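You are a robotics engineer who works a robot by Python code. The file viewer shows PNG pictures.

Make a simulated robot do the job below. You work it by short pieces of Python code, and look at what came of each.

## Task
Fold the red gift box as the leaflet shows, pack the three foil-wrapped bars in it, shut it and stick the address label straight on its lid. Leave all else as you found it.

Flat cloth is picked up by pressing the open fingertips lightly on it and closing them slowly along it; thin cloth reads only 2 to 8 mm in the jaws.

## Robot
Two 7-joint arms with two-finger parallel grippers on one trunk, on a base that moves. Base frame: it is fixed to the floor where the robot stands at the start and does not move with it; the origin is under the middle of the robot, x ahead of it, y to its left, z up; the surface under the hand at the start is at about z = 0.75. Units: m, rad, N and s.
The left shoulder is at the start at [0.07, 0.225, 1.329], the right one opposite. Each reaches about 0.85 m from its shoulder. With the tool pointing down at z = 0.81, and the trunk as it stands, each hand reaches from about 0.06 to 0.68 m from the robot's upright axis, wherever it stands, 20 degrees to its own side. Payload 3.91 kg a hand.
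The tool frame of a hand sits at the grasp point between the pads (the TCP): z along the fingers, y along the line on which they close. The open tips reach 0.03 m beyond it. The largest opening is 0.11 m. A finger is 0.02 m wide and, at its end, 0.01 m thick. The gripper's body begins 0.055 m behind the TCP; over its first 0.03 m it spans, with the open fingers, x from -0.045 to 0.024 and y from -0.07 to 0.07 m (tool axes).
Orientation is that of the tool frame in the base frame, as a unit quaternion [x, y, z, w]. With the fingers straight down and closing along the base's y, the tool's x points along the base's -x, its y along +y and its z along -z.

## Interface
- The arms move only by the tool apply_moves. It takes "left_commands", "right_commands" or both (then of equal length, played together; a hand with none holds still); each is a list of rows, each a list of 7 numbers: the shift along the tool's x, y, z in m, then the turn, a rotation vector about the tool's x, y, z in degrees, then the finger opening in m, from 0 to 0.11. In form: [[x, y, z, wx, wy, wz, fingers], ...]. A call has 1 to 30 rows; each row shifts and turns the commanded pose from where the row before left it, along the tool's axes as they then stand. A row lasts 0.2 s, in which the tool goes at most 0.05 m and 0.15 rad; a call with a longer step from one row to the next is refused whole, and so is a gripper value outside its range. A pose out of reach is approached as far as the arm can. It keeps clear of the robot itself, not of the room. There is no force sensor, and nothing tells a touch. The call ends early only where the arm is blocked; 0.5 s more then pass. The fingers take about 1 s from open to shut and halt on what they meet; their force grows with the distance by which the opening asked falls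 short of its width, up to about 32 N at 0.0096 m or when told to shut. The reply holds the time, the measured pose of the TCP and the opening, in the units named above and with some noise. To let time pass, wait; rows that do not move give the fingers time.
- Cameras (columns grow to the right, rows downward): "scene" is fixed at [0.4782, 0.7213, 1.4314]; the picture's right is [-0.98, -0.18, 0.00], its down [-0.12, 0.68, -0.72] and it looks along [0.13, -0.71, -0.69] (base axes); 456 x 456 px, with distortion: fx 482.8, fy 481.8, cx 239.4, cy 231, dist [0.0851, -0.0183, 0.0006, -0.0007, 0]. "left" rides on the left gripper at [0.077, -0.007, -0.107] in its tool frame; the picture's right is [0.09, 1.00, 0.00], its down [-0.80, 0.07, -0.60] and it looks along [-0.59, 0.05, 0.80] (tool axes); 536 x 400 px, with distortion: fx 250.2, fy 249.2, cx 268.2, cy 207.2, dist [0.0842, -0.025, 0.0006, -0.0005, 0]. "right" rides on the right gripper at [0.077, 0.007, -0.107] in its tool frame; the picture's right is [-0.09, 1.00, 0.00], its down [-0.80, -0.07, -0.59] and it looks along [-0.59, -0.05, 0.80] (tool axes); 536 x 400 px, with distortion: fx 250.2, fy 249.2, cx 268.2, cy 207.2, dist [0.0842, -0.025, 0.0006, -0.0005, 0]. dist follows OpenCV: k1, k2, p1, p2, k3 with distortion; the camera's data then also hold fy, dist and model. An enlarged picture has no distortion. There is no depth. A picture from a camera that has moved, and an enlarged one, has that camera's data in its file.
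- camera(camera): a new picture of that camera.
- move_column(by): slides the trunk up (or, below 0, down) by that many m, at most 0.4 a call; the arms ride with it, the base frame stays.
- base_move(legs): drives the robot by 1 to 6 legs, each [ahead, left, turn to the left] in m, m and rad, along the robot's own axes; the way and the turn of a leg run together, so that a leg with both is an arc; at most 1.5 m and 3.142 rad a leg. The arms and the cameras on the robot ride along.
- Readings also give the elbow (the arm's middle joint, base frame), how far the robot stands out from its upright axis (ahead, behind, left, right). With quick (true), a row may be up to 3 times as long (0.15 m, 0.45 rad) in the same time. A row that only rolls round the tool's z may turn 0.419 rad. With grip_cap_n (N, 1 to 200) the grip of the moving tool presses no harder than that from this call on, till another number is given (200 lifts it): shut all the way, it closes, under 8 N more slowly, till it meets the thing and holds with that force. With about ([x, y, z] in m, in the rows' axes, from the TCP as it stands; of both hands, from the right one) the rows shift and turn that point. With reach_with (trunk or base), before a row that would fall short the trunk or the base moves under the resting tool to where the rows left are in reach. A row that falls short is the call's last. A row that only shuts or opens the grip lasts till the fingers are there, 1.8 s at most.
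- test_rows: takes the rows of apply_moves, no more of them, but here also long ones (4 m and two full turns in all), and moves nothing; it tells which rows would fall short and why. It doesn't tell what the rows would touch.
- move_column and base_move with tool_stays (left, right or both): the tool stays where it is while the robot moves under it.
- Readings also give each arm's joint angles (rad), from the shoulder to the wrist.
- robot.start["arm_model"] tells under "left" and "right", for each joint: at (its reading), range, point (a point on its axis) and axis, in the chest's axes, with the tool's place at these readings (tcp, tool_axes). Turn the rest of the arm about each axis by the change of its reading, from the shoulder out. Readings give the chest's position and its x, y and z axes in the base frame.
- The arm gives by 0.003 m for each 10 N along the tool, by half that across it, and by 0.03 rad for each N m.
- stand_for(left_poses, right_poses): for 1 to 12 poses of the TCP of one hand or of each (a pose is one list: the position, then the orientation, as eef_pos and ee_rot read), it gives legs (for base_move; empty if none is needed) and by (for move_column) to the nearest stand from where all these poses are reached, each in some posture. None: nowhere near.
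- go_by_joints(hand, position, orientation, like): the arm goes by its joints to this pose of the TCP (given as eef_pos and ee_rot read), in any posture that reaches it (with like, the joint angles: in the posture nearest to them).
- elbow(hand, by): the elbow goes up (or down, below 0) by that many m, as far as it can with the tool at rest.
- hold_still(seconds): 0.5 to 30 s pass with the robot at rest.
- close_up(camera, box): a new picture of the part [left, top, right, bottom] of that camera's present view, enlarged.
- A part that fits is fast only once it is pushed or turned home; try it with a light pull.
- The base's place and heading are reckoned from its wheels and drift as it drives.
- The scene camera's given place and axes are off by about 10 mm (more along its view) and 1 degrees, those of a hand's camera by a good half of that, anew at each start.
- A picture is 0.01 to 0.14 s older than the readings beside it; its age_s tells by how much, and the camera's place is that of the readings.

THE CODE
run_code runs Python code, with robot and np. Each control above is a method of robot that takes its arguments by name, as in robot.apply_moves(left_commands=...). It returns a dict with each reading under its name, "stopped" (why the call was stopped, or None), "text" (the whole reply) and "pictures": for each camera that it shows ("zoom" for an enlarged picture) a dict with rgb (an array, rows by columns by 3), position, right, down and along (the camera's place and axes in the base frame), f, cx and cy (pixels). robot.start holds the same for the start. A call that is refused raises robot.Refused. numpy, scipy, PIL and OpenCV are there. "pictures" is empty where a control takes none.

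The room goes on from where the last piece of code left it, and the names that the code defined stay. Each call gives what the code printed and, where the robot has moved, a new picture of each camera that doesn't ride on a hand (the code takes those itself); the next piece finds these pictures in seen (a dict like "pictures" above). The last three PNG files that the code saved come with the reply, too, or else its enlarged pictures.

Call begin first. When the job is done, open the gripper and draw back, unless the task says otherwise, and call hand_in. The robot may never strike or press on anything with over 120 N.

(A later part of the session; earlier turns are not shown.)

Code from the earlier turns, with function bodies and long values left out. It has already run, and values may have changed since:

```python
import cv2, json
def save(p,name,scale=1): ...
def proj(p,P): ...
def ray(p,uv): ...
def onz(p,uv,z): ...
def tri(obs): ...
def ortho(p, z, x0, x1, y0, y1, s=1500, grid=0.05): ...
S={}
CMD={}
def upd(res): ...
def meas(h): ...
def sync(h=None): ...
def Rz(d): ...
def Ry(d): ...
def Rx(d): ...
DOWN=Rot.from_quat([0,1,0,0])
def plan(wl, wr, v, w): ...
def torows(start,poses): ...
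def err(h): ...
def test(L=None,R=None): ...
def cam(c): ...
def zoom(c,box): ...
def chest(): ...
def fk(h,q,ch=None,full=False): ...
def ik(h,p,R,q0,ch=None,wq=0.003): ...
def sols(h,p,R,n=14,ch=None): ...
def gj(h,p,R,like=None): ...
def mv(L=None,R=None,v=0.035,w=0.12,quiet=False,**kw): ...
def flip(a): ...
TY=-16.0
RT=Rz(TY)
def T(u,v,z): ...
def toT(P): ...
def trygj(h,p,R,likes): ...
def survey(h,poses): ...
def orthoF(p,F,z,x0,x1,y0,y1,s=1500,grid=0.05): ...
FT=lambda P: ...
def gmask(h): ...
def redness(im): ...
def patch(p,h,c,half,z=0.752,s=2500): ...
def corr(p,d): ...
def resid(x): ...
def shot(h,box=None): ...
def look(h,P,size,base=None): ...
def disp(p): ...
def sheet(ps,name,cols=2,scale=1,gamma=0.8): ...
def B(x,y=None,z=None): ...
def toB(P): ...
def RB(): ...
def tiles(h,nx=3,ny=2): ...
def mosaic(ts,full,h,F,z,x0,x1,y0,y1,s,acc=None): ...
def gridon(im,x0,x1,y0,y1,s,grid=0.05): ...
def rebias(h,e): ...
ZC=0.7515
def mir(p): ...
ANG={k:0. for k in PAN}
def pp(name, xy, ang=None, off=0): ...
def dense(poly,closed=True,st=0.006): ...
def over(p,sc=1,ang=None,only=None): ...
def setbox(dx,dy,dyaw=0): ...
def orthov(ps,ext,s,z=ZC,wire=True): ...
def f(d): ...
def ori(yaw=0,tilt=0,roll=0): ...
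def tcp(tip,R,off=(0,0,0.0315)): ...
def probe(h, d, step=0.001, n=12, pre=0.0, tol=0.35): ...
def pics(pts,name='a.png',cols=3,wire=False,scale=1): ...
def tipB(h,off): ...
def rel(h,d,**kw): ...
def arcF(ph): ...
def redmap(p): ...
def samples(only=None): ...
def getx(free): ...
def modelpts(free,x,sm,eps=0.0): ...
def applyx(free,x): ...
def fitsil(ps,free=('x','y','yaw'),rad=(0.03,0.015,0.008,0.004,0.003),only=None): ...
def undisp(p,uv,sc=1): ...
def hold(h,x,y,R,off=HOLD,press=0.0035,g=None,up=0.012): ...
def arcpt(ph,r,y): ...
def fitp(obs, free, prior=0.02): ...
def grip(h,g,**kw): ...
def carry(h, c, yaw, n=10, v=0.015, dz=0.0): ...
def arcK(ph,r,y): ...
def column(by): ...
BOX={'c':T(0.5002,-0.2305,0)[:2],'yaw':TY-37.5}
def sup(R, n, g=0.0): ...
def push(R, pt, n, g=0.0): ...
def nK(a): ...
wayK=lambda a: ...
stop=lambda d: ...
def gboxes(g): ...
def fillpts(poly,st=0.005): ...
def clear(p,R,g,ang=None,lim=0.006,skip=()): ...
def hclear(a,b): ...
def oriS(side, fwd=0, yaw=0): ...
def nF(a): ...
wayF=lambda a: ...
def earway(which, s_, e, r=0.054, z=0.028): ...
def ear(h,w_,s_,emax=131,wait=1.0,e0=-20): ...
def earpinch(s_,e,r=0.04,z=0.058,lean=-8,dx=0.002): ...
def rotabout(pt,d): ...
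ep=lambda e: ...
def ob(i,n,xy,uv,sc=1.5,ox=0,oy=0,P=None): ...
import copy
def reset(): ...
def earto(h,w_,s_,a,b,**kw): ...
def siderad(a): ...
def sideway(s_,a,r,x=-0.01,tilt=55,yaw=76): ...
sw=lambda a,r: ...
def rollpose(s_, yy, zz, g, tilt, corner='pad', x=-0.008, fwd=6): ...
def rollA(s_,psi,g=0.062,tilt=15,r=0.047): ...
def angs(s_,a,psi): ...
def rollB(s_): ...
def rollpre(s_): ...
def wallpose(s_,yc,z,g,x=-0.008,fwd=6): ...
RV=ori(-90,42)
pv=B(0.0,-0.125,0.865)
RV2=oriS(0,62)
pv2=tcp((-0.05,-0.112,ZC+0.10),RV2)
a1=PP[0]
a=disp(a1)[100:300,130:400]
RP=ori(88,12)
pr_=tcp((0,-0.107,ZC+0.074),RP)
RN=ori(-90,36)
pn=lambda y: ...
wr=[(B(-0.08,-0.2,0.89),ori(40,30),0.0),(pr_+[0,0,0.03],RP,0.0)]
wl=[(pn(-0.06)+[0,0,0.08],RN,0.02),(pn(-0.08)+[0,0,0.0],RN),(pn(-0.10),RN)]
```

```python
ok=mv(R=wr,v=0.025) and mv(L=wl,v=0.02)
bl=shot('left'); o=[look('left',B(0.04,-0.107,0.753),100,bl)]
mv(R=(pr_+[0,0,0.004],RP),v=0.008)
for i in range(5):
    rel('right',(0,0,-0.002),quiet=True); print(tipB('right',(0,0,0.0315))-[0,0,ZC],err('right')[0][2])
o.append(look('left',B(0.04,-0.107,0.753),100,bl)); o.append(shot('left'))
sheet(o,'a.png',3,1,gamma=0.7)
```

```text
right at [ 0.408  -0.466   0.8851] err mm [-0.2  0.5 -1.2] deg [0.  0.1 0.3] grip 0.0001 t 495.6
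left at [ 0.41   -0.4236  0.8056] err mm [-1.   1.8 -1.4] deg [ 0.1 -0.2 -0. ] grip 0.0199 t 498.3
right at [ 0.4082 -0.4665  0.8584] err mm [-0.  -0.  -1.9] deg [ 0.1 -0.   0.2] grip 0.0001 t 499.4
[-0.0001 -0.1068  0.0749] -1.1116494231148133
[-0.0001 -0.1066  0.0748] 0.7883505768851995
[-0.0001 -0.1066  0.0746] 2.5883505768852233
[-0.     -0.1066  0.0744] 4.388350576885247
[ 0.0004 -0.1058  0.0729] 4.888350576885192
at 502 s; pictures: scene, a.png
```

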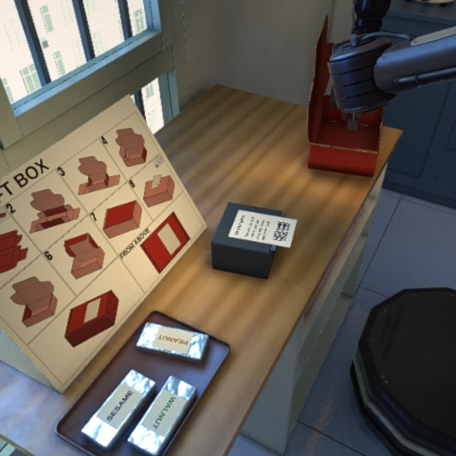

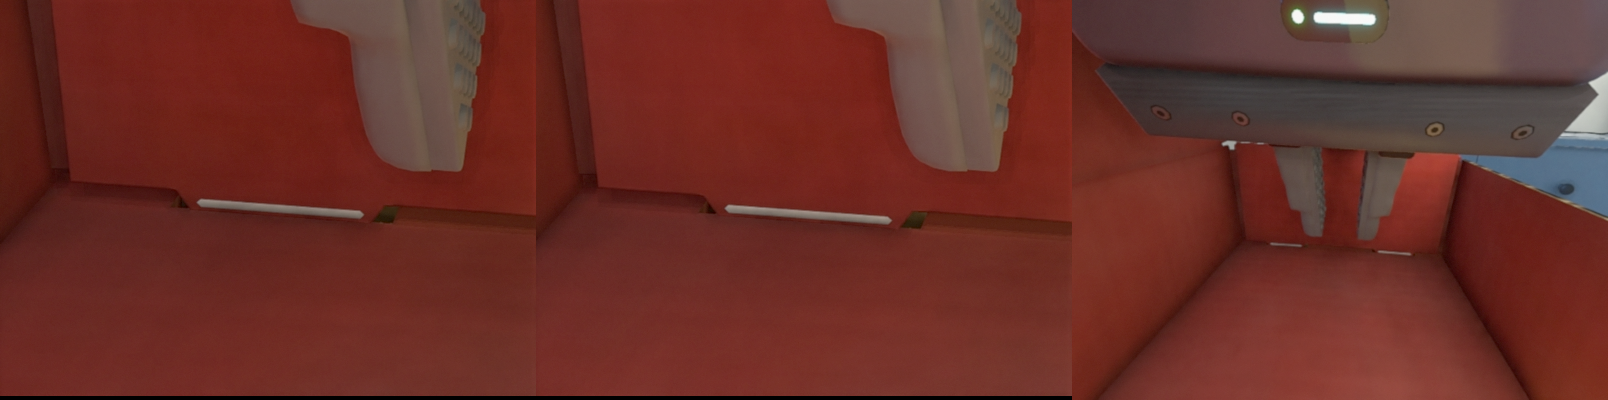

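```python
o=[]
for i in range(9):
    rel('left',(0,-0.0012,0),quiet=True)
    print(i,RB().inv().apply(err('left')[0]),tipB('right',(0,0,0.0315))[2]-ZC)
    if i>=3: o.append(look('left',B(0.04,-0.107,0.753),100))
    if RB().inv().apply(err('left')[0])[1]>4.2: break
sheet(o,'a.png',3,1,gamma=0.7)
```

```text
0 [ 0.0867  0.9435 -0.884 ] 0.07289995241132607
1 [ 0.0929  2.0437 -2.684 ] 0.07289995241132607
2 [-0.0441  2.2331 -0.384 ] 0.07289995241132607
3 [-0.1684  0.6198 -2.184 ] 0.07289995241132607
4 [-1.5966  0.6281 -2.484 ] 0.07289995241132607
5 [-1.2722  1.4477 -2.284 ] 0.07289995241132607
6 [ 0.6929  1.6687 -2.784 ] 0.07289995241132607
7 [-0.517   1.3901 -2.384 ] 0.07289995241132607
8 [ 0.6375  0.1576 -3.384 ] 0.07291055618615216
at 507 s; pictures: scene, a.png
```

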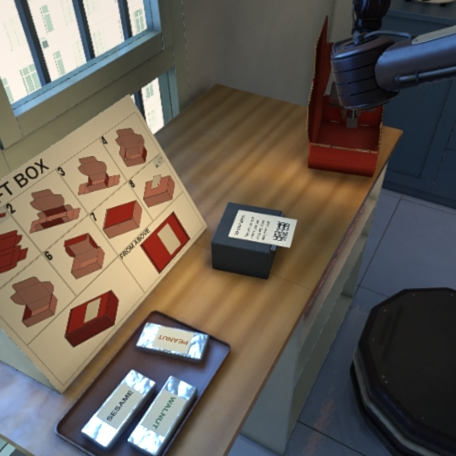

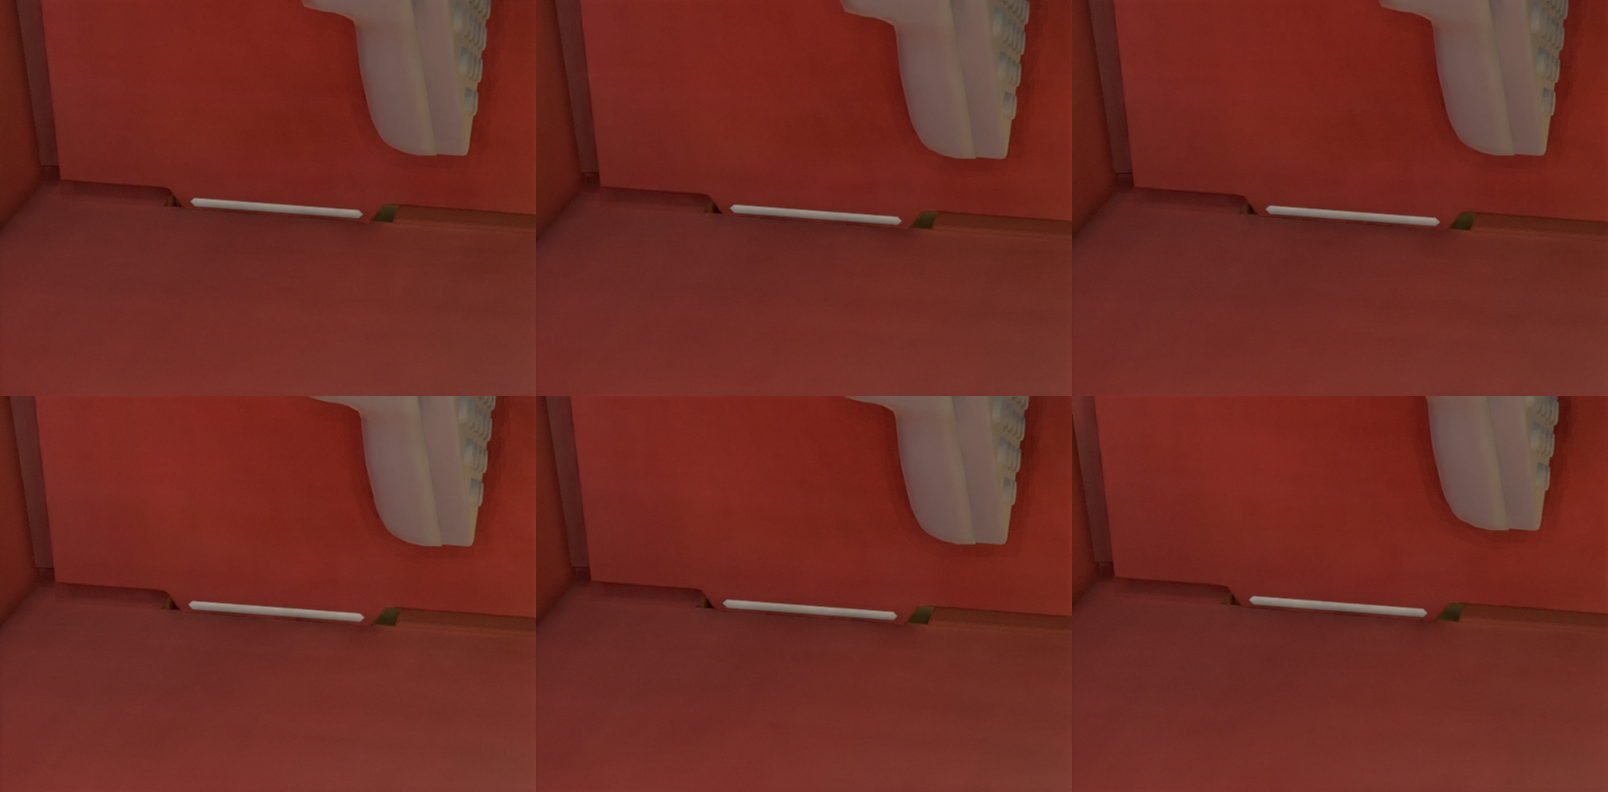

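```python
o=[]
for i in range(6):
    rel('left',(0,-0.001,0),quiet=True)
    print(i,RB().inv().apply(err('left')[0]),tipB('left',(-0.01,0,0.0315)),tipB('right',(0,0,0.0315))-[0,0,ZC])
    o.append(look('left',B(0.04,-0.107,0.753),100))
    if RB().inv().apply(err('left')[0])[1]>3.4: break
sheet(o,'a.png',3,1,gamma=0.7)
```

```text
0 [ 0.8371  1.1701 -3.884 ] [ 0.0009 -0.1096  0.7835] [ 0.0006 -0.1058  0.0729]
1 [ 1.4422  2.1078 -4.384 ] [ 0.0015 -0.1096  0.7829] [ 0.0006 -0.1057  0.0729]
2 [ 2.0782  4.1497 -2.384 ] [ 0.0021 -0.1085  0.7848] [ 0.0007 -0.1057  0.0729]
at 509 s; pictures: scene, a.png
```

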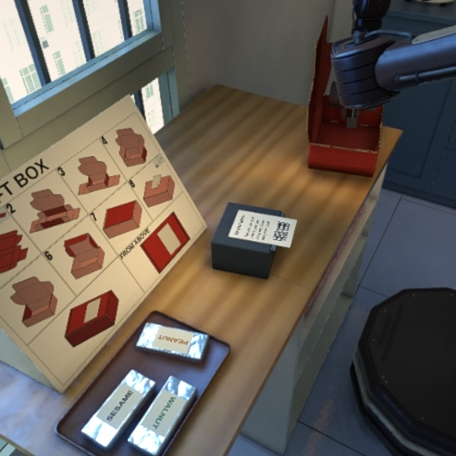

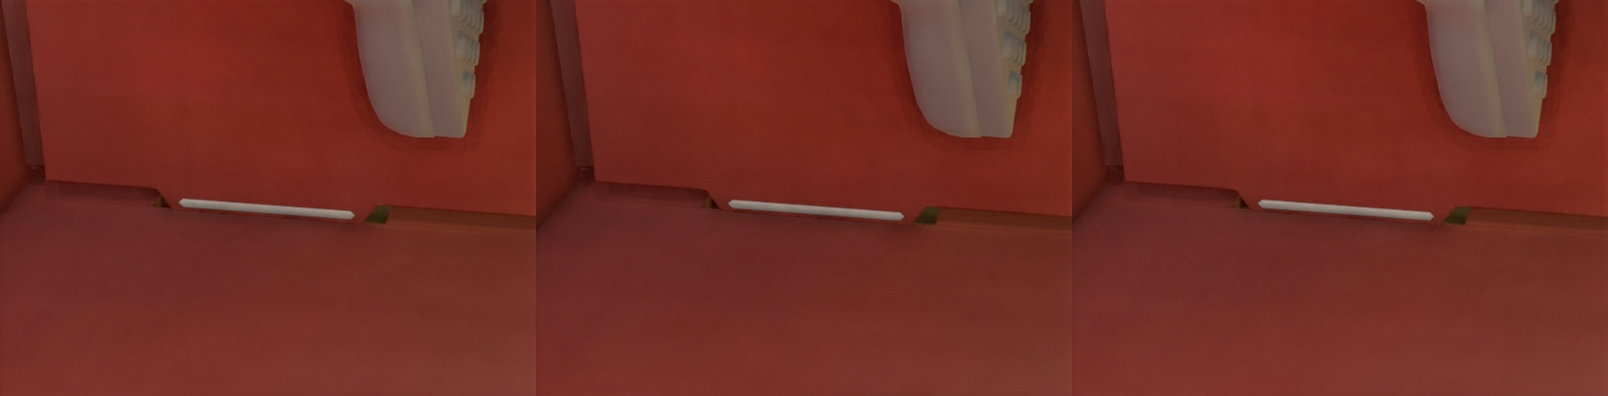

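```python
rel('left',(0,0.005,0),quiet=True)
o=[look('right',B(0,-0.112,0.823),89)]
rel('right',(0,0,0.010),quiet=True); rel('right',(0,0.006,0),quiet=True)
rel('right',(0,0,-0.003),quiet=True)
o.append(look('right',B(0,-0.112,0.823),89)); bl=shot('left'); o.append(look('left',B(0.04,-0.107,0.753),100,bl))
for i in range(5):
    print(tipB('right',(0.01,0,0.0315))-[0,0,ZC],err('right')[0][2]); rel('right',(0,0,-0.0018),quiet=True)
print(tipB('right',(0.01,0,0.0315))-[0,0,ZC],err('right')[0][2])
o.append(look('right',B(0,-0.112,0.823),89)); o.append(look('left',B(0.04,-0.107,0.753),100,bl))
sheet(o,'a.png',3,1,gamma=0.7)
```

```text
[-0.0017 -0.1107  0.0722] -0.7116494231147463
[-0.0014 -0.1108  0.0717] 0.5883505768852215
[-0.0008 -0.1106  0.0712] 1.8883505768853004
[-0.0007 -0.1106  0.0711] 3.588350576885335
[-0.0006 -0.1106  0.0709] 5.18835057688527
[-0.0005 -0.1106  0.0709] 6.988350576885294
at 513 s; pictures: scene, a.png
```

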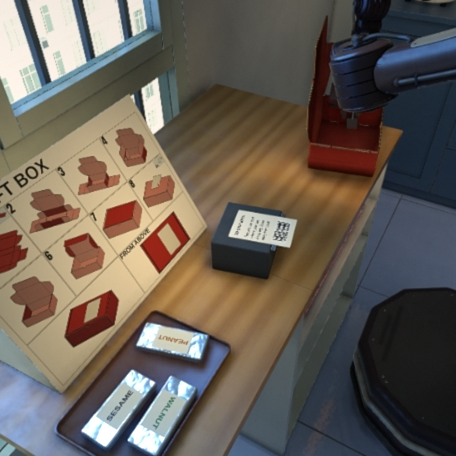

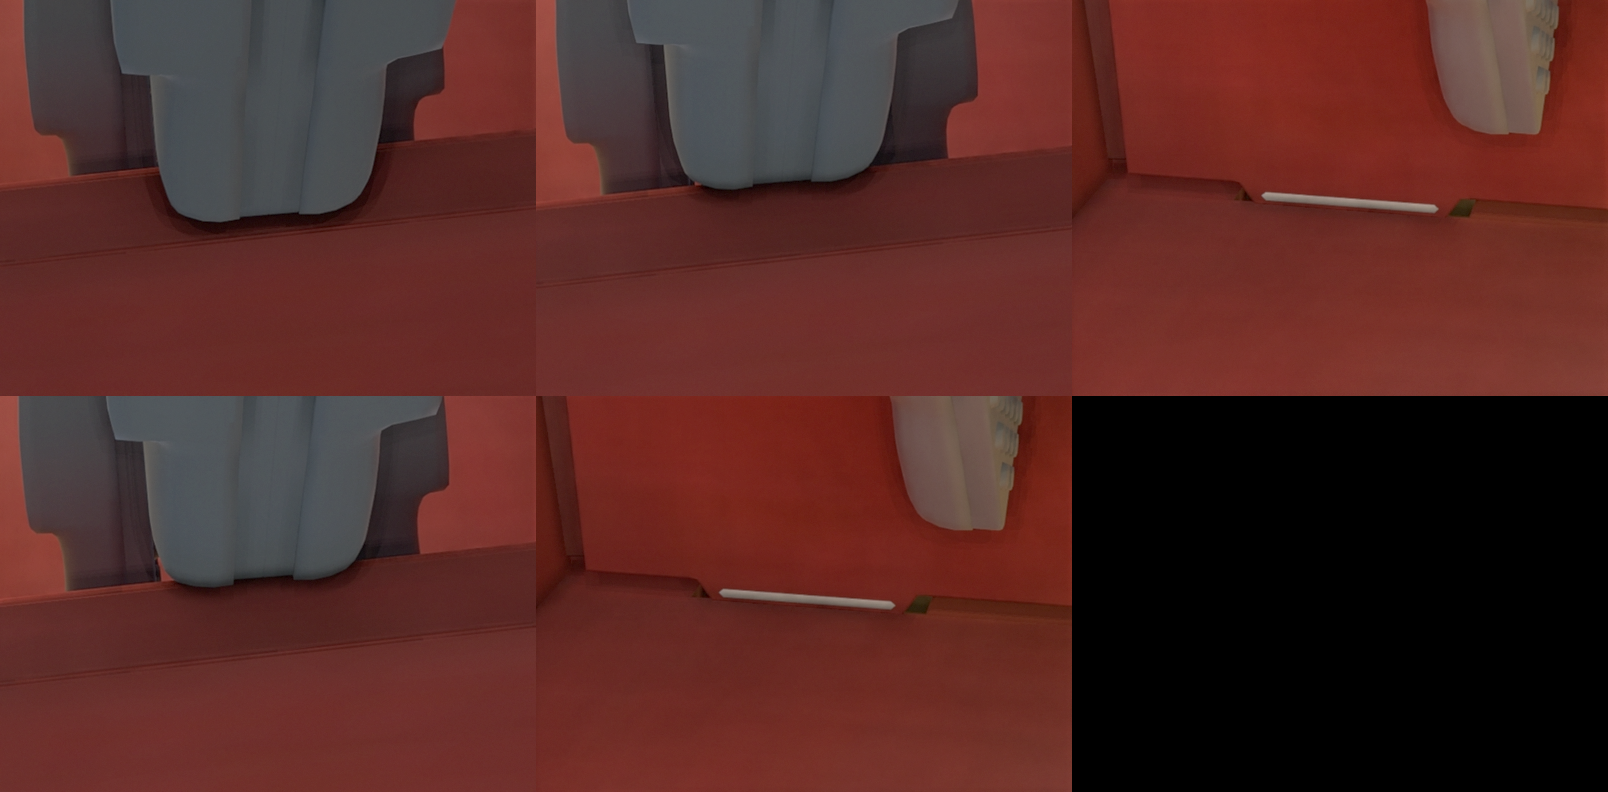

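```python
rel('right',(0,0,0.0045),quiet=True)
o=[]
def crop2(p): return cv2.resize(disp(p)[140:270,130:420],None,fx=1.85,fy=1.85,interpolation=cv2.INTER_CUBIC)
rel('left',(0,-0.002,0),quiet=True)
for i in range(6):
    print(i,RB().inv().apply(err('left')[0]),tipB('left',(-0.01,0,0.0315)),tipB('right',(0.01,0,0.0315))-[0,0,ZC],err('right')[0])
    o.append(crop2(look('left',B(0.04,-0.107,0.753),100)))
    if RB().inv().apply(err('left')[0])[1]>4.4 or i==5: break
    rel('left',(0,-0.0012,0),quiet=True)
sheet(o,'a.png',3,1,gamma=0.6)
```

```text
0 [ 1.0555 -0.1168 -0.584 ] [ 0.0011 -0.1099  0.7868] [-0.0005 -0.1105  0.071 ] [-0.1025  0.306   2.5884]
1 [ 0.6625  0.9584 -1.084 ] [ 0.0007 -0.11    0.7862] [-0.0005 -0.1105  0.071 ] [-0.1025  0.306   2.5884]
2 [ 0.6062  3.0566 -1.684 ] [ 0.0007 -0.1091  0.7856] [-0.0005 -0.1097  0.0704] [-0.0025  1.206   1.9884]
3 [ 2.4965  2.8721 -1.684 ] [ 0.0026 -0.1104  0.7856] [-0.0005 -0.1103  0.0708] [-0.1025  0.606   2.3884]
4 [ 0.619   3.6539 -2.684 ] [ 0.0007 -0.1108  0.7845] [-0.     -0.1106  0.0707] [0.2975 0.206  2.2884]
5 [ 1.031   3.0762 -3.584 ] [ 0.0011 -0.1125  0.7835] [ 0.0001 -0.1107  0.0707] [0.3975 0.106  2.2884]
at 516 s; pictures: scene, a.png
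```

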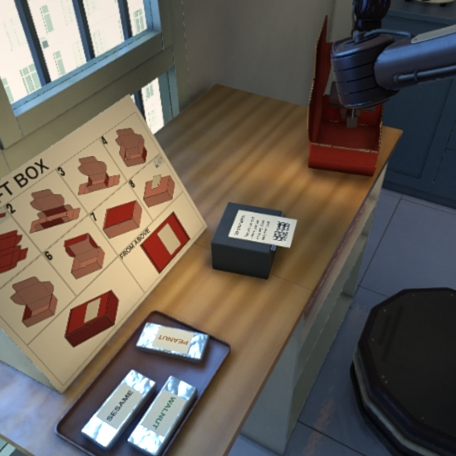

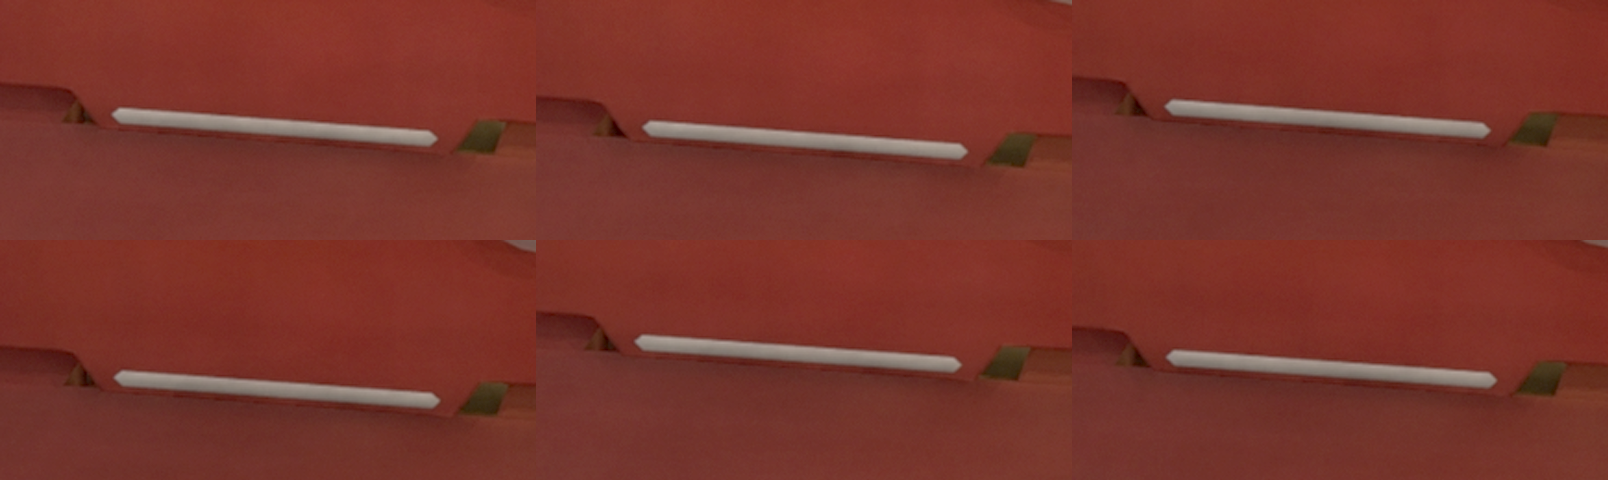

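```python
rel('left',(0,0.012,0),quiet=True,v=0.005); rel('right',(0,0,0.03),quiet=True,v=0.01)
RV=ori(-90,40); pv=push(RV,(0,-0.045,ZC+0.040),(0,-1,0),0.02); print(clear(pv,RV,0.02,lim=0.008))
setbox(0,-0.002)
w=wallpose(-1,0.1115,0.022,0.03,x=-0.004); print(hclear((pv,RV,0.02),w),hclear((pv,RV,0.02),(w[0]+[0,0,0.07],w[1],0.03)))
```

```text
{}
(0.026, 'motor|body') (0.046, 'motor|body')
at 518 s; pictures: scene
```

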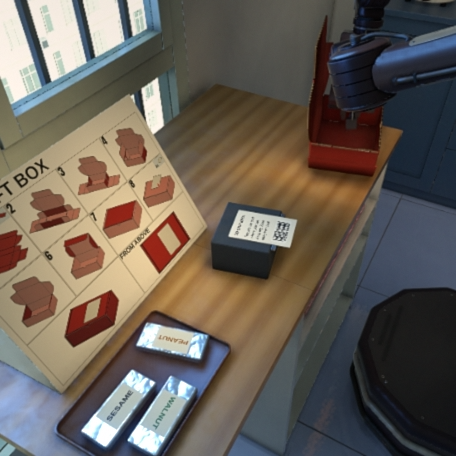

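```python
mv(L=(pv,RV),quiet=True,v=0.02)
mv(R=[(B(-0.02,-0.13,0.89),ori(45,8),0.03),(w[0]+[0,0,0.07],w[1],0.03),w],v=0.02)
o=[crop2(look('left',B(0.04,-0.107,0.753),89))]; o2=[]
grip('right',0.016,quiet=True)
for f_ in (4,10,20,200):
    grip('right',0.0,grip_cap_n=f_,quiet=True); upd(robot.hold_still(seconds=0.7)); print(f_,S['right_gripper_width'])
    o.append(crop2(look('left',B(0.04,-0.107,0.753),89))); o2.append(look('right',B(-0.04,-0.105,0.77),130))
sheet(o,'a.png',3,1,gamma=0.6); sheet(o2,'b.png',4,0.75,gamma=0.6)
```

```text
right at [ 0.4014 -0.4645  0.8016] err mm [ 0.2  1.5 -3.2] deg [ 0.1 -0.1  0.4] grip 0.0298 t 523.5
4 0.0091
10 0.009
20 0.0089
200 0.0087
at 530 s; pictures: scene, a.png, b.png
```

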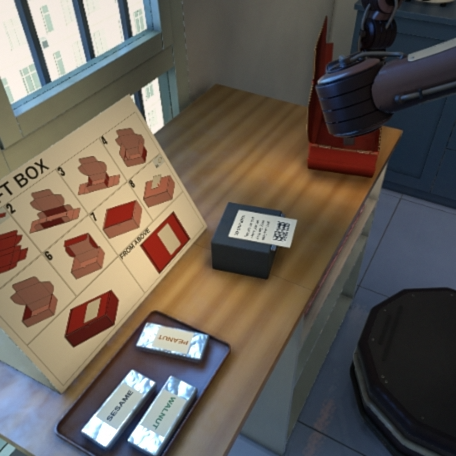

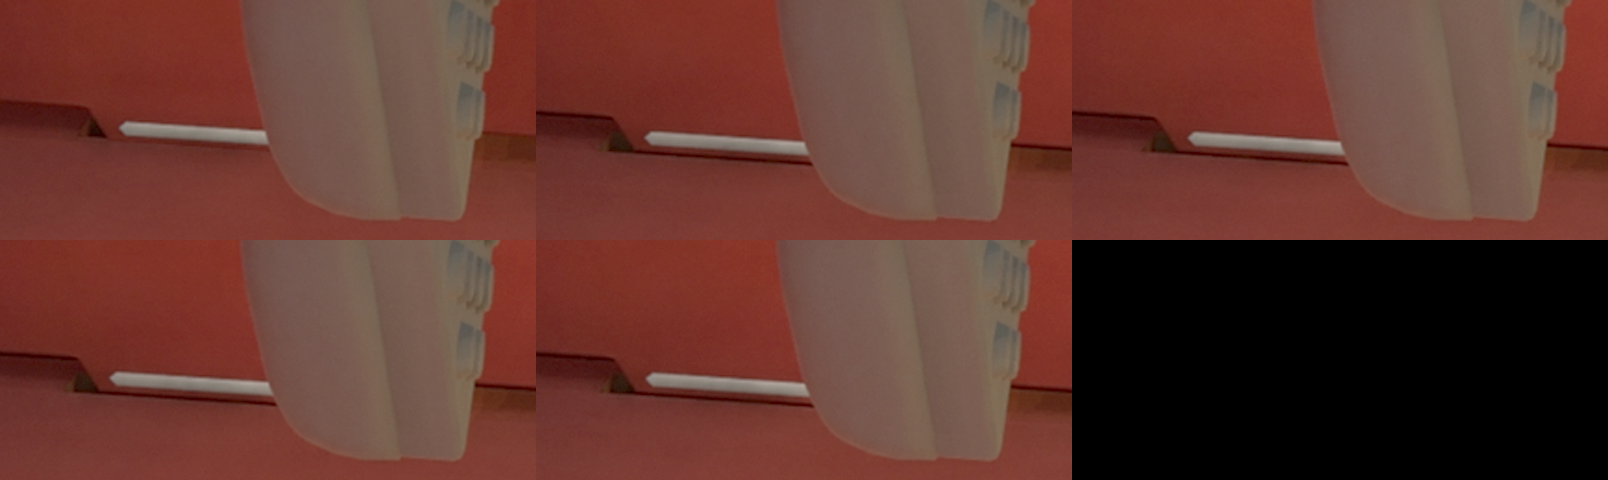

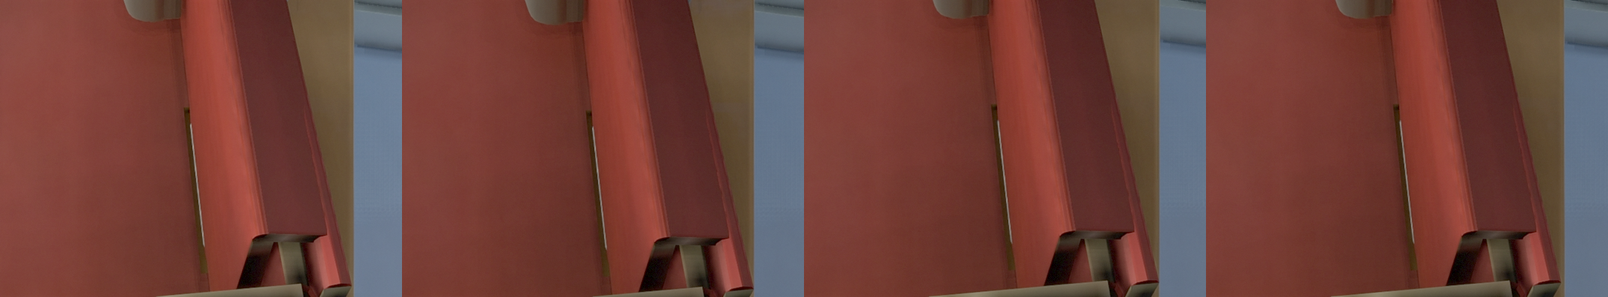

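```python
grip('right',0.0,grip_cap_n=14,quiet=True)
bl=shot('left'); o=[]
for i in range(5):
    o.append(crop2(look('left',B(0.045,-0.107,0.753),89,bl))); print(meas('right')[0][2],err('right')[0][2])
    if i<4: rel('right',(0,0,-0.003),quiet=True,v=0.002)
rel('right',(0,0,0.008),quiet=True,v=0.003); print(err('right')[0][2])
grip('right',0.03,grip_cap_n=200,quiet=True)
o.append(crop2(look('left',B(0.045,-0.107,0.753),89,bl)))
sheet(o,'a.png',3,1,gamma=0.6)
```

```text
0.802 -2.8274397041004873
0.802 0.17256029589951538
0.802 3.172560295899518
0.8027 6.872560295899444
0.8007 7.8725602958994445
-0.42743970410052956
at 535 s; pictures: scene, a.png
```

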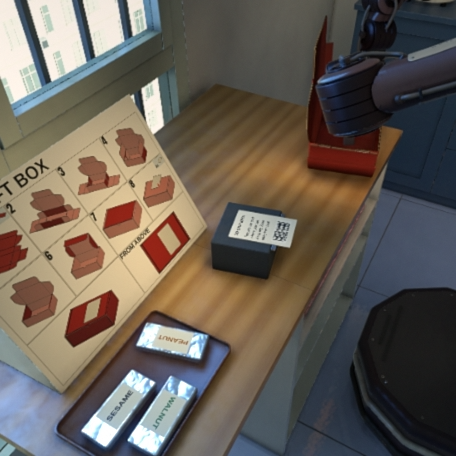

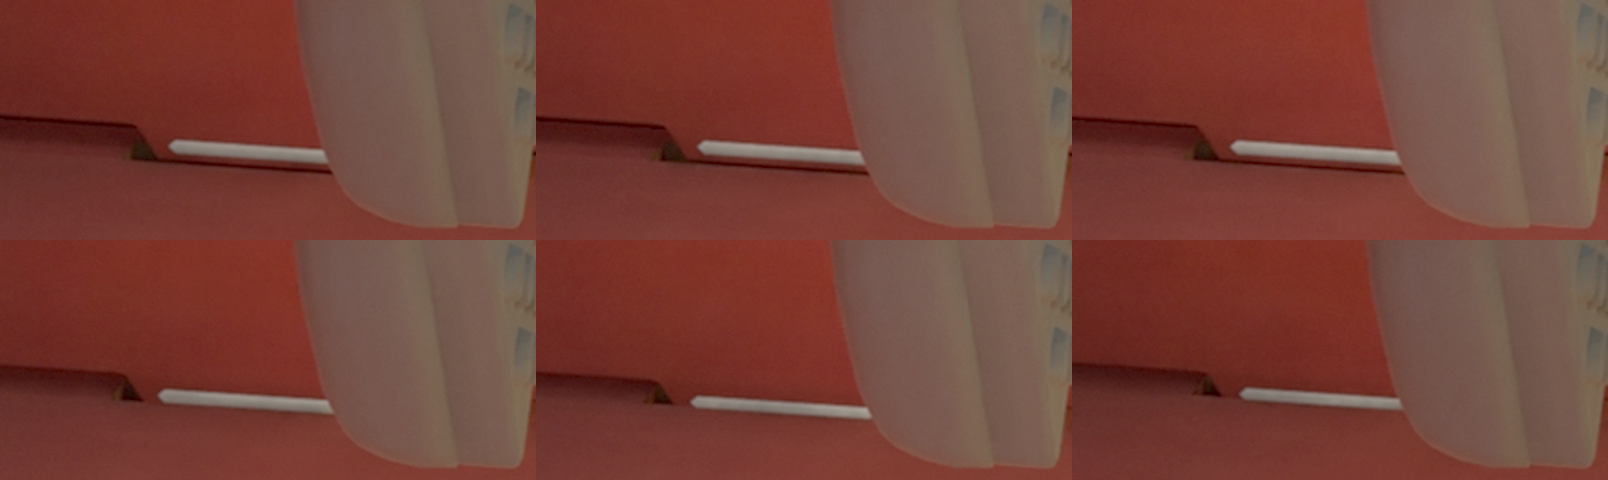

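```python
def seat(h,f_=17,n=5,watch=None):
    o=[]
    grip(h,0.016,quiet=True); grip(h,0.0,grip_cap_n=f_,quiet=True); e0=err(h)[0][2]
    for i in range(n):
        rel(h,(0,0,-0.003),quiet=True,v=0.002); print(round(meas(h)[0][2],4),round(err(h)[0][2]-e0,1))
        if watch: o.append(watch())
    upd(robot.hold_still(seconds=1))
    rel(h,(0,0,(err(h)[0][2]-e0)/1000-0.002),quiet=True,v=0.003)
    grip(h,0.03,grip_cap_n=200,quiet=True)
    if watch: o.append(watch())
    return o
rel('right',(0,0,0.003),quiet=True)
o=seat('right',watch=lambda:crop2(look('left',B(0.045,-0.107,0.753),89,bl)))
sheet(o,'a.png',3,1,gamma=0.6)
```

```text
0.8021 2.2
0.8021 5.2
0.8021 8.2
0.8017 10.8
0.7956 7.7
at 544 s; pictures: scene, a.png
```

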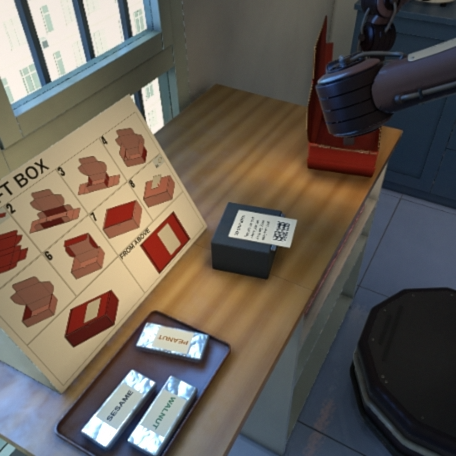

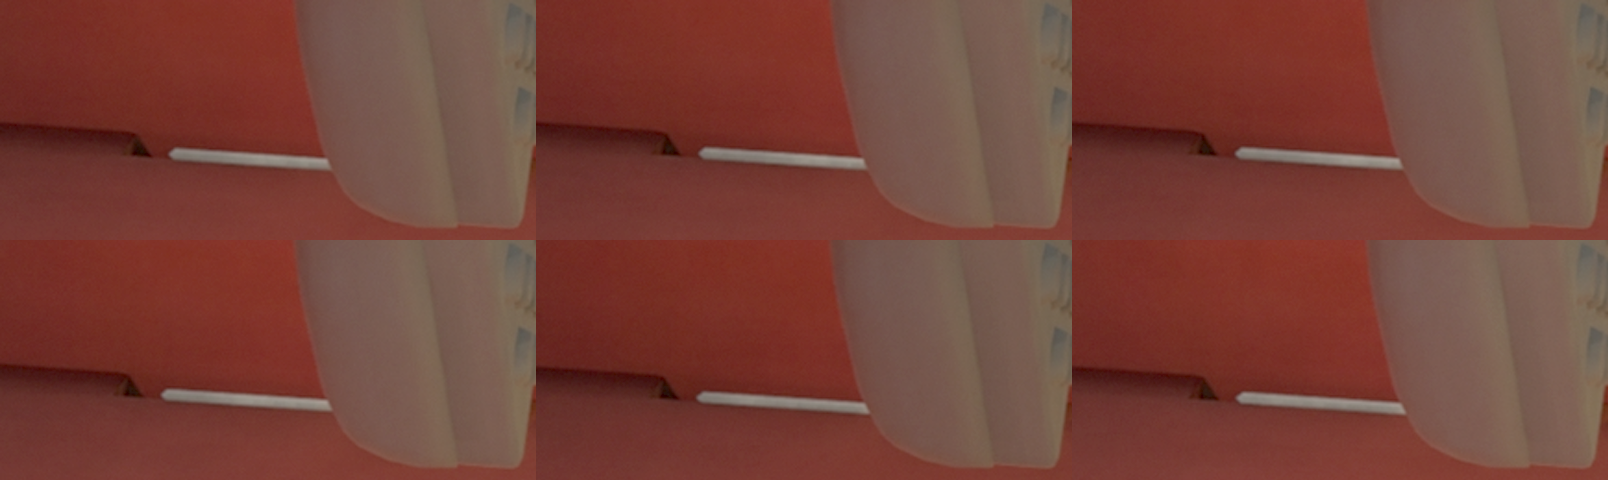

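```python
ANG.update(oR=90,sR=83,iR=97)
mv(L=[(pv+RB().apply([0,0.01,0.09]),RV),(B(-0.03,0.08,0.96),ori(-65,22),0.062)],quiet=True)
mv(R=wallpose(-1,0.1115,0.022,0.03,x=-0.004),quiet=True)
grip('right',0.014,quiet=True); grip('right',0.0,grip_cap_n=15)
Bs=copy.deepcopy(BOX); c1=T(0.51,-0.195,0); dy=TY-15-BOX['yaw']; c0=np.r_[BOX['c'],0]
test(R=[(c1+Rz(dy).apply(CMD['right'][0]-c0),Rz(dy)*CMD['right'][1])])
BOX={'c':c1[:2],'yaw':TY-15}
test(L=[(B(-0.04,0.2,0.96),ori(-30,20))]+rollpre(1)+[rollA(1,45),rollA(1,90)]+rollB(1)+[wallpose(1,0.112,0.015,0.01)])
print(toT(rollpre(1)[0][0]))
BOX=Bs; print(S['right_joint angles'],S['left_joint angles'])
```

```text
right at [ 0.4012 -0.4652  0.8026] err mm [ 0.   0.8 -2.2] deg [ 0.2 -0.2  0. ] grip 0.009 t 548.1
every row is in reach
every row is in reach
[0.5702 0.0733 0.8694]
[1.183, 0.909, -1.648, 1.749, -1.127, -0.356, 2.117] [1.45, 0.382, -1.566, 2.04, -1.29, -0.377, 2.238]
at 548 s; pictures: scene
```

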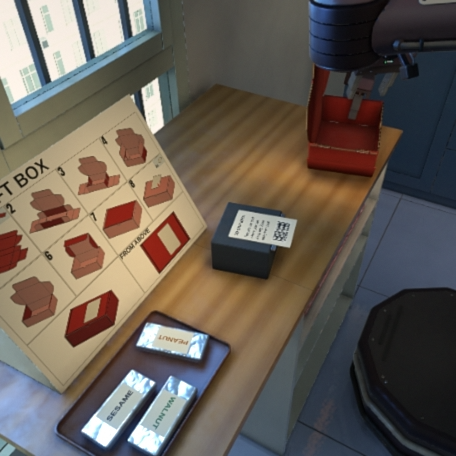

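```python
mv(L=(T(0.42,0.0,0.97),RT*Rz(-45)*Ry(-20)*DOWN,0.062),quiet=True)
carry('right',c1,TY-15,dz=0.0)
rel('right',(0,0,-0.001),quiet=True)
ANG['oL']=50
mv(L=[(B(-0.04,0.24,0.95),ori(-25,18)),rollpose(1,0.235,0.125,0.062,15,'out')])
upd(robot.hold_still(seconds=0.5))
pics([('left',(0,0.12,0.79),260),('right',(0,-0.08,0.78),None),('scene',(0,0.05,0.80),180)],wire=True)
sheet([over(PP[0])],'b.png',1,2)
```

```text
right at [ 0.3736 -0.4193  0.8028] err mm [ 0.8  0.5 -2. ] deg [-0.2 -0.1  0.2] grip 0.009 t 553.1
left at [ 0.5704 -0.0791  0.8948] err mm [-1.5  1.6 -1.6] deg [-0.2 -0.   0. ] grip 0.0615 t 555.8
at 556 s; pictures: scene, a.png, b.png
```

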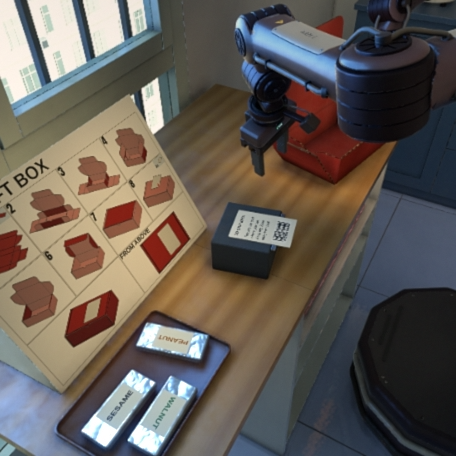

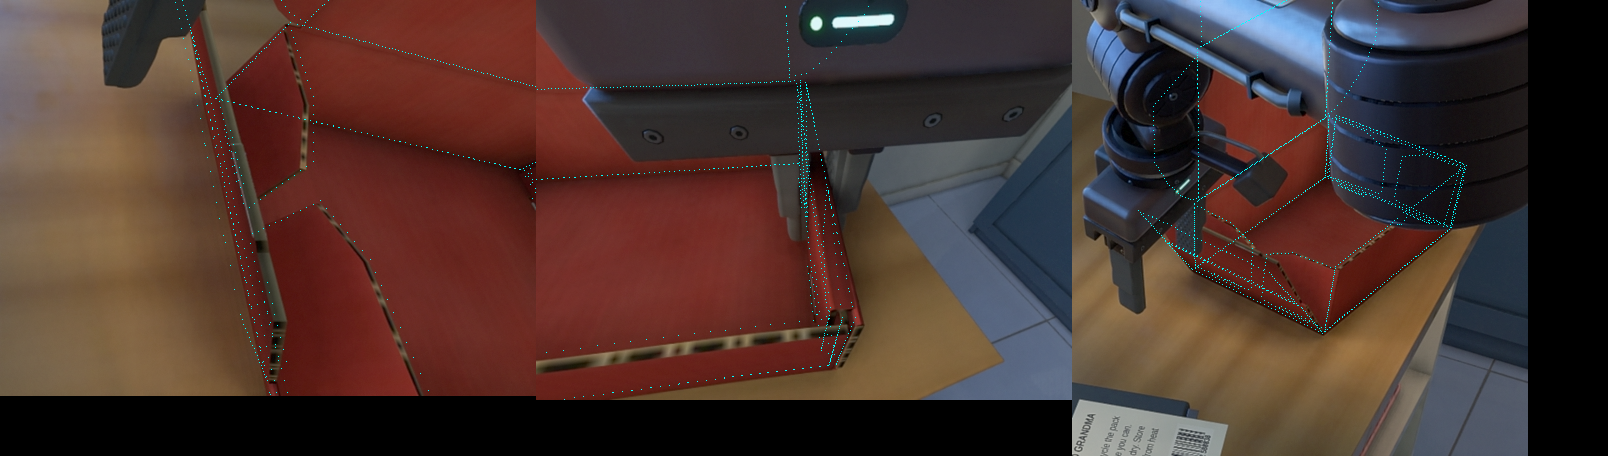

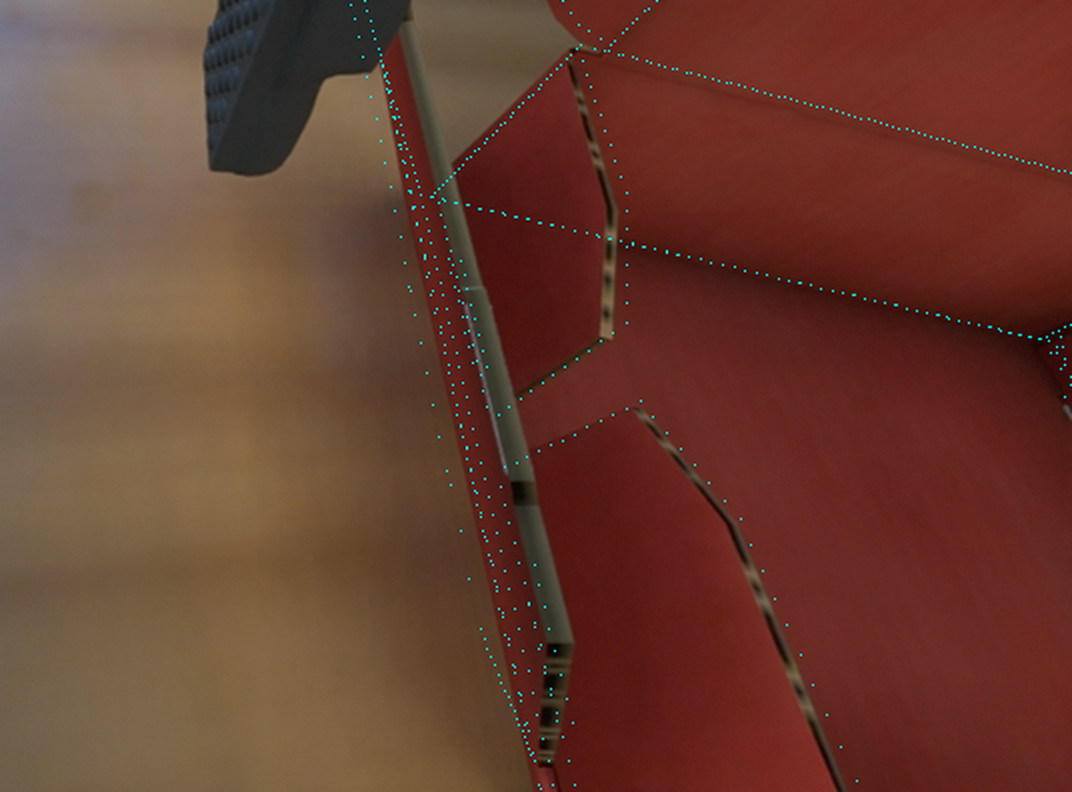

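```python
setbox(0,0.0015)
ok=mv(L=rollpre(1),v=0.008) and mv(L=[rollA(1,a) for a in (10,20,30,40,50)],v=0.008)
pics([('left',(0,0,0),None)]); P1=list(PP); print(err('right'))
sheet([over(P1[0],ang=dict(ANG,**angs(1,90,50)))],'a.png',1,1.5)
```

```text
left at [ 0.5197 -0.1698  0.8906] err mm [ 1.1 -0.4 -0.8] deg [-0.  -0.2  0. ] grip 0.0615 t 560.1
left at [ 0.4939 -0.2135  0.8777] err mm [ 2.5  1.2 -1.2] deg [-0.  -0.2  0. ] grip 0.061 t 562.6
(array([-1.5164, -0.5608, -1.9274]), array([-0.1694, -0.1348,  0.2241]))
at 563 s; pictures: scene, a.png
```

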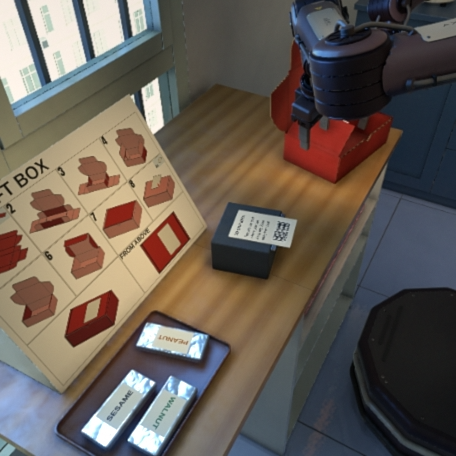

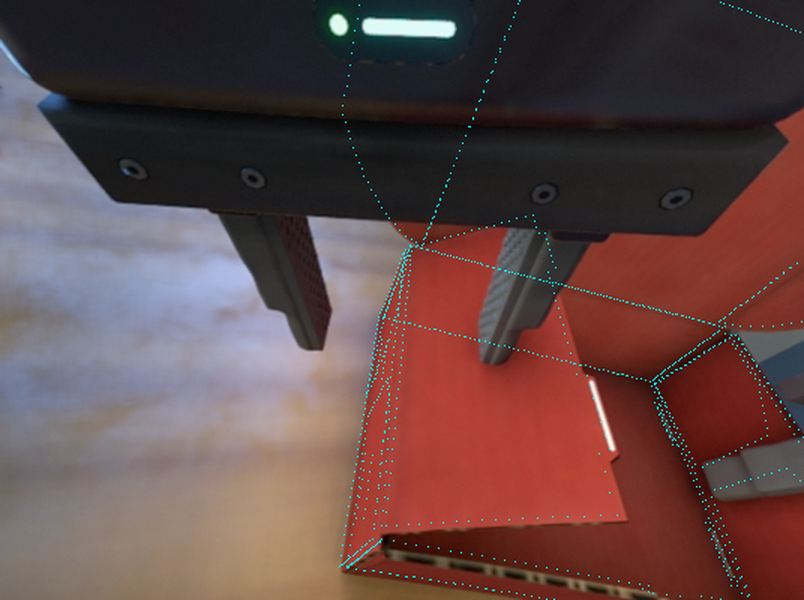

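```python
ok=mv(L=[rollA(1,a) for a in (60,70,80,90)],v=0.008)
outs=[]
for w,psi in zip(rollB(1)[:4],(104,120,137,151)):
    if not ok or np.abs(err('left')[0]).max()>3.8: break
    ok=mv(L=w,v=0.005)
    pics([('left',(0,0,0),None)]); outs.append(over(PP[0],ang=dict(ANG,**angs(1,90,psi))))
sheet(outs,'a.png',2,1.3)
```

```text
left at [ 0.4849 -0.2261  0.8489] err mm [ 0.4  0.2 -1.1] deg [-0.1 -0.3  0. ] grip 0.0614 t 564.1
left at [ 0.4781 -0.2364  0.8361] err mm [-0.5 -0.4 -1.7] deg [-0.3  0.1 -0.1] grip 0.0516 t 565.2
left at [ 0.4767 -0.2396  0.8277] err mm [-0.4 -1.1 -1.4] deg [-0.2  0.1 -0. ] grip 0.048 t 566.2
left at [ 0.478  -0.2373  0.8171] err mm [ 0.2  0.  -1.7] deg [-0.4 -0.1  0.2] grip 0.0409 t 567.4
left at [ 0.4798 -0.2347  0.8099] err mm [-0.1 -0.8  0.1] deg [0.1 0.  0.2] grip 0.0333 t 568.4
at 568 s; pictures: scene, a.png
```

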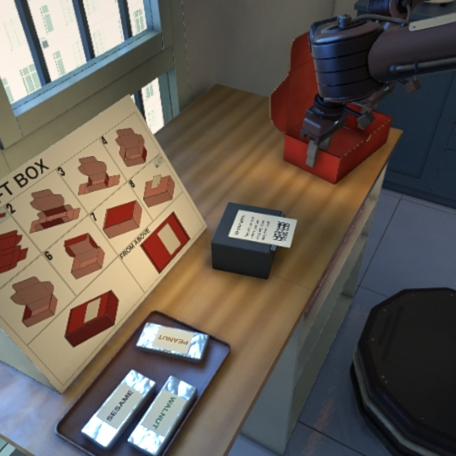

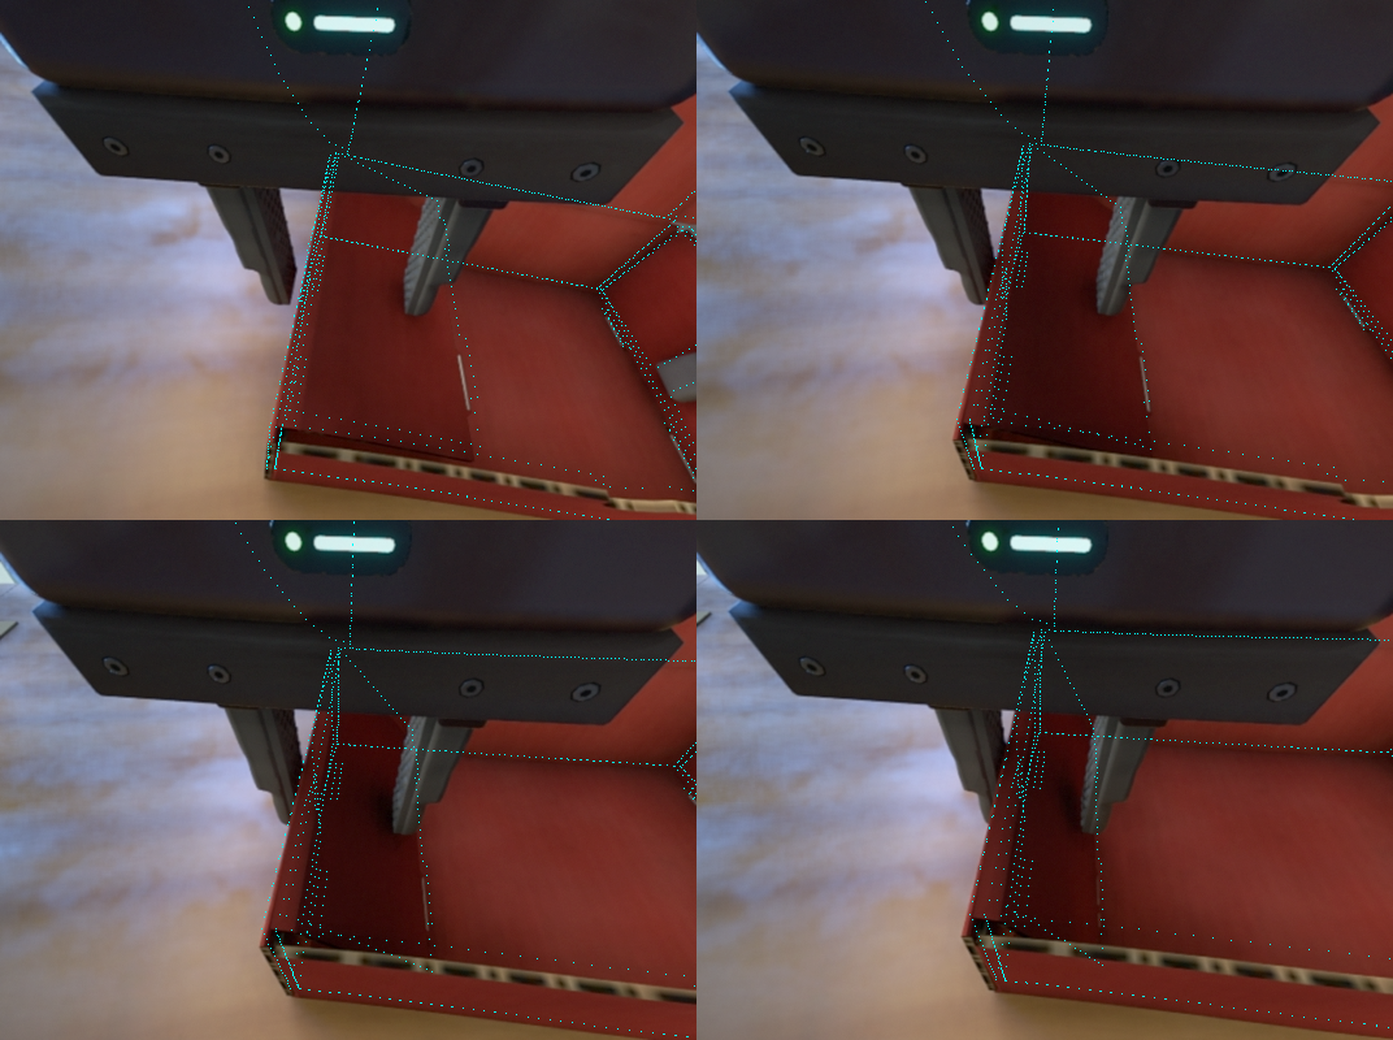

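```python
grip('right',0.03,grip_cap_n=200,quiet=True); rel('right',(0,0,0.075),quiet=True)
ANG.update(angs(1,90,151))
RV=ori(90,30); pv=push(RV,(0,0.01,ZC+0.085),(0,1,0),0.09); print(clear(pv,RV,0.09,lim=0.008),hclear((pv,RV,0.09),tuple(CMD['left'])))
mv(R=[(B(-0.02,-0.08,0.89),ori(50,12)),(B(-0.01,-0.04,0.885),ori(85,25)),(pv,RV,0.09)],quiet=True)
outs=[]
for w in (rollpose(1,0.094,0.025,0.023,0),rollpose(1,0.1172-0.016,0.026,0.016,0),wallpose(1,0.1122,0.027,0.008),wallpose(1,0.1122,0.027,0.002)):
    mv(L=w,v=0.003); upd(robot.hold_still(seconds=0.5)); print(S['left_gripper_width'])
    outs.append(look('right',B(0.0,0.107,0.76),170))
sheet(outs,'a.png',2,1.3,gamma=0.6)
```

```text
{} (0.028, 'f+|body')
left at [ 0.481  -0.232   0.8072] err mm [-0.9 -1.5 -0.6] deg [0.  0.1 0.1] grip 0.025 t 575.8
0.025
left at [ 0.4827 -0.2287  0.8074] err mm [-1.1 -1.4 -1.4] deg [-0.7  0.2  0.2] grip 0.0213 t 577.2
0.0212
left at [ 0.4844 -0.2247  0.8088] err mm [-1.  0. -1.] deg [-0.8  0.3  0.3] grip 0.0187 t 578.7
0.0186
left at [ 0.4845 -0.2247  0.8087] err mm [-0.9  0.  -1.1] deg [-0.9  0.4  0.3] grip 0.0186 t 579.6
0.0188
at 580 s; pictures: scene, a.png
```

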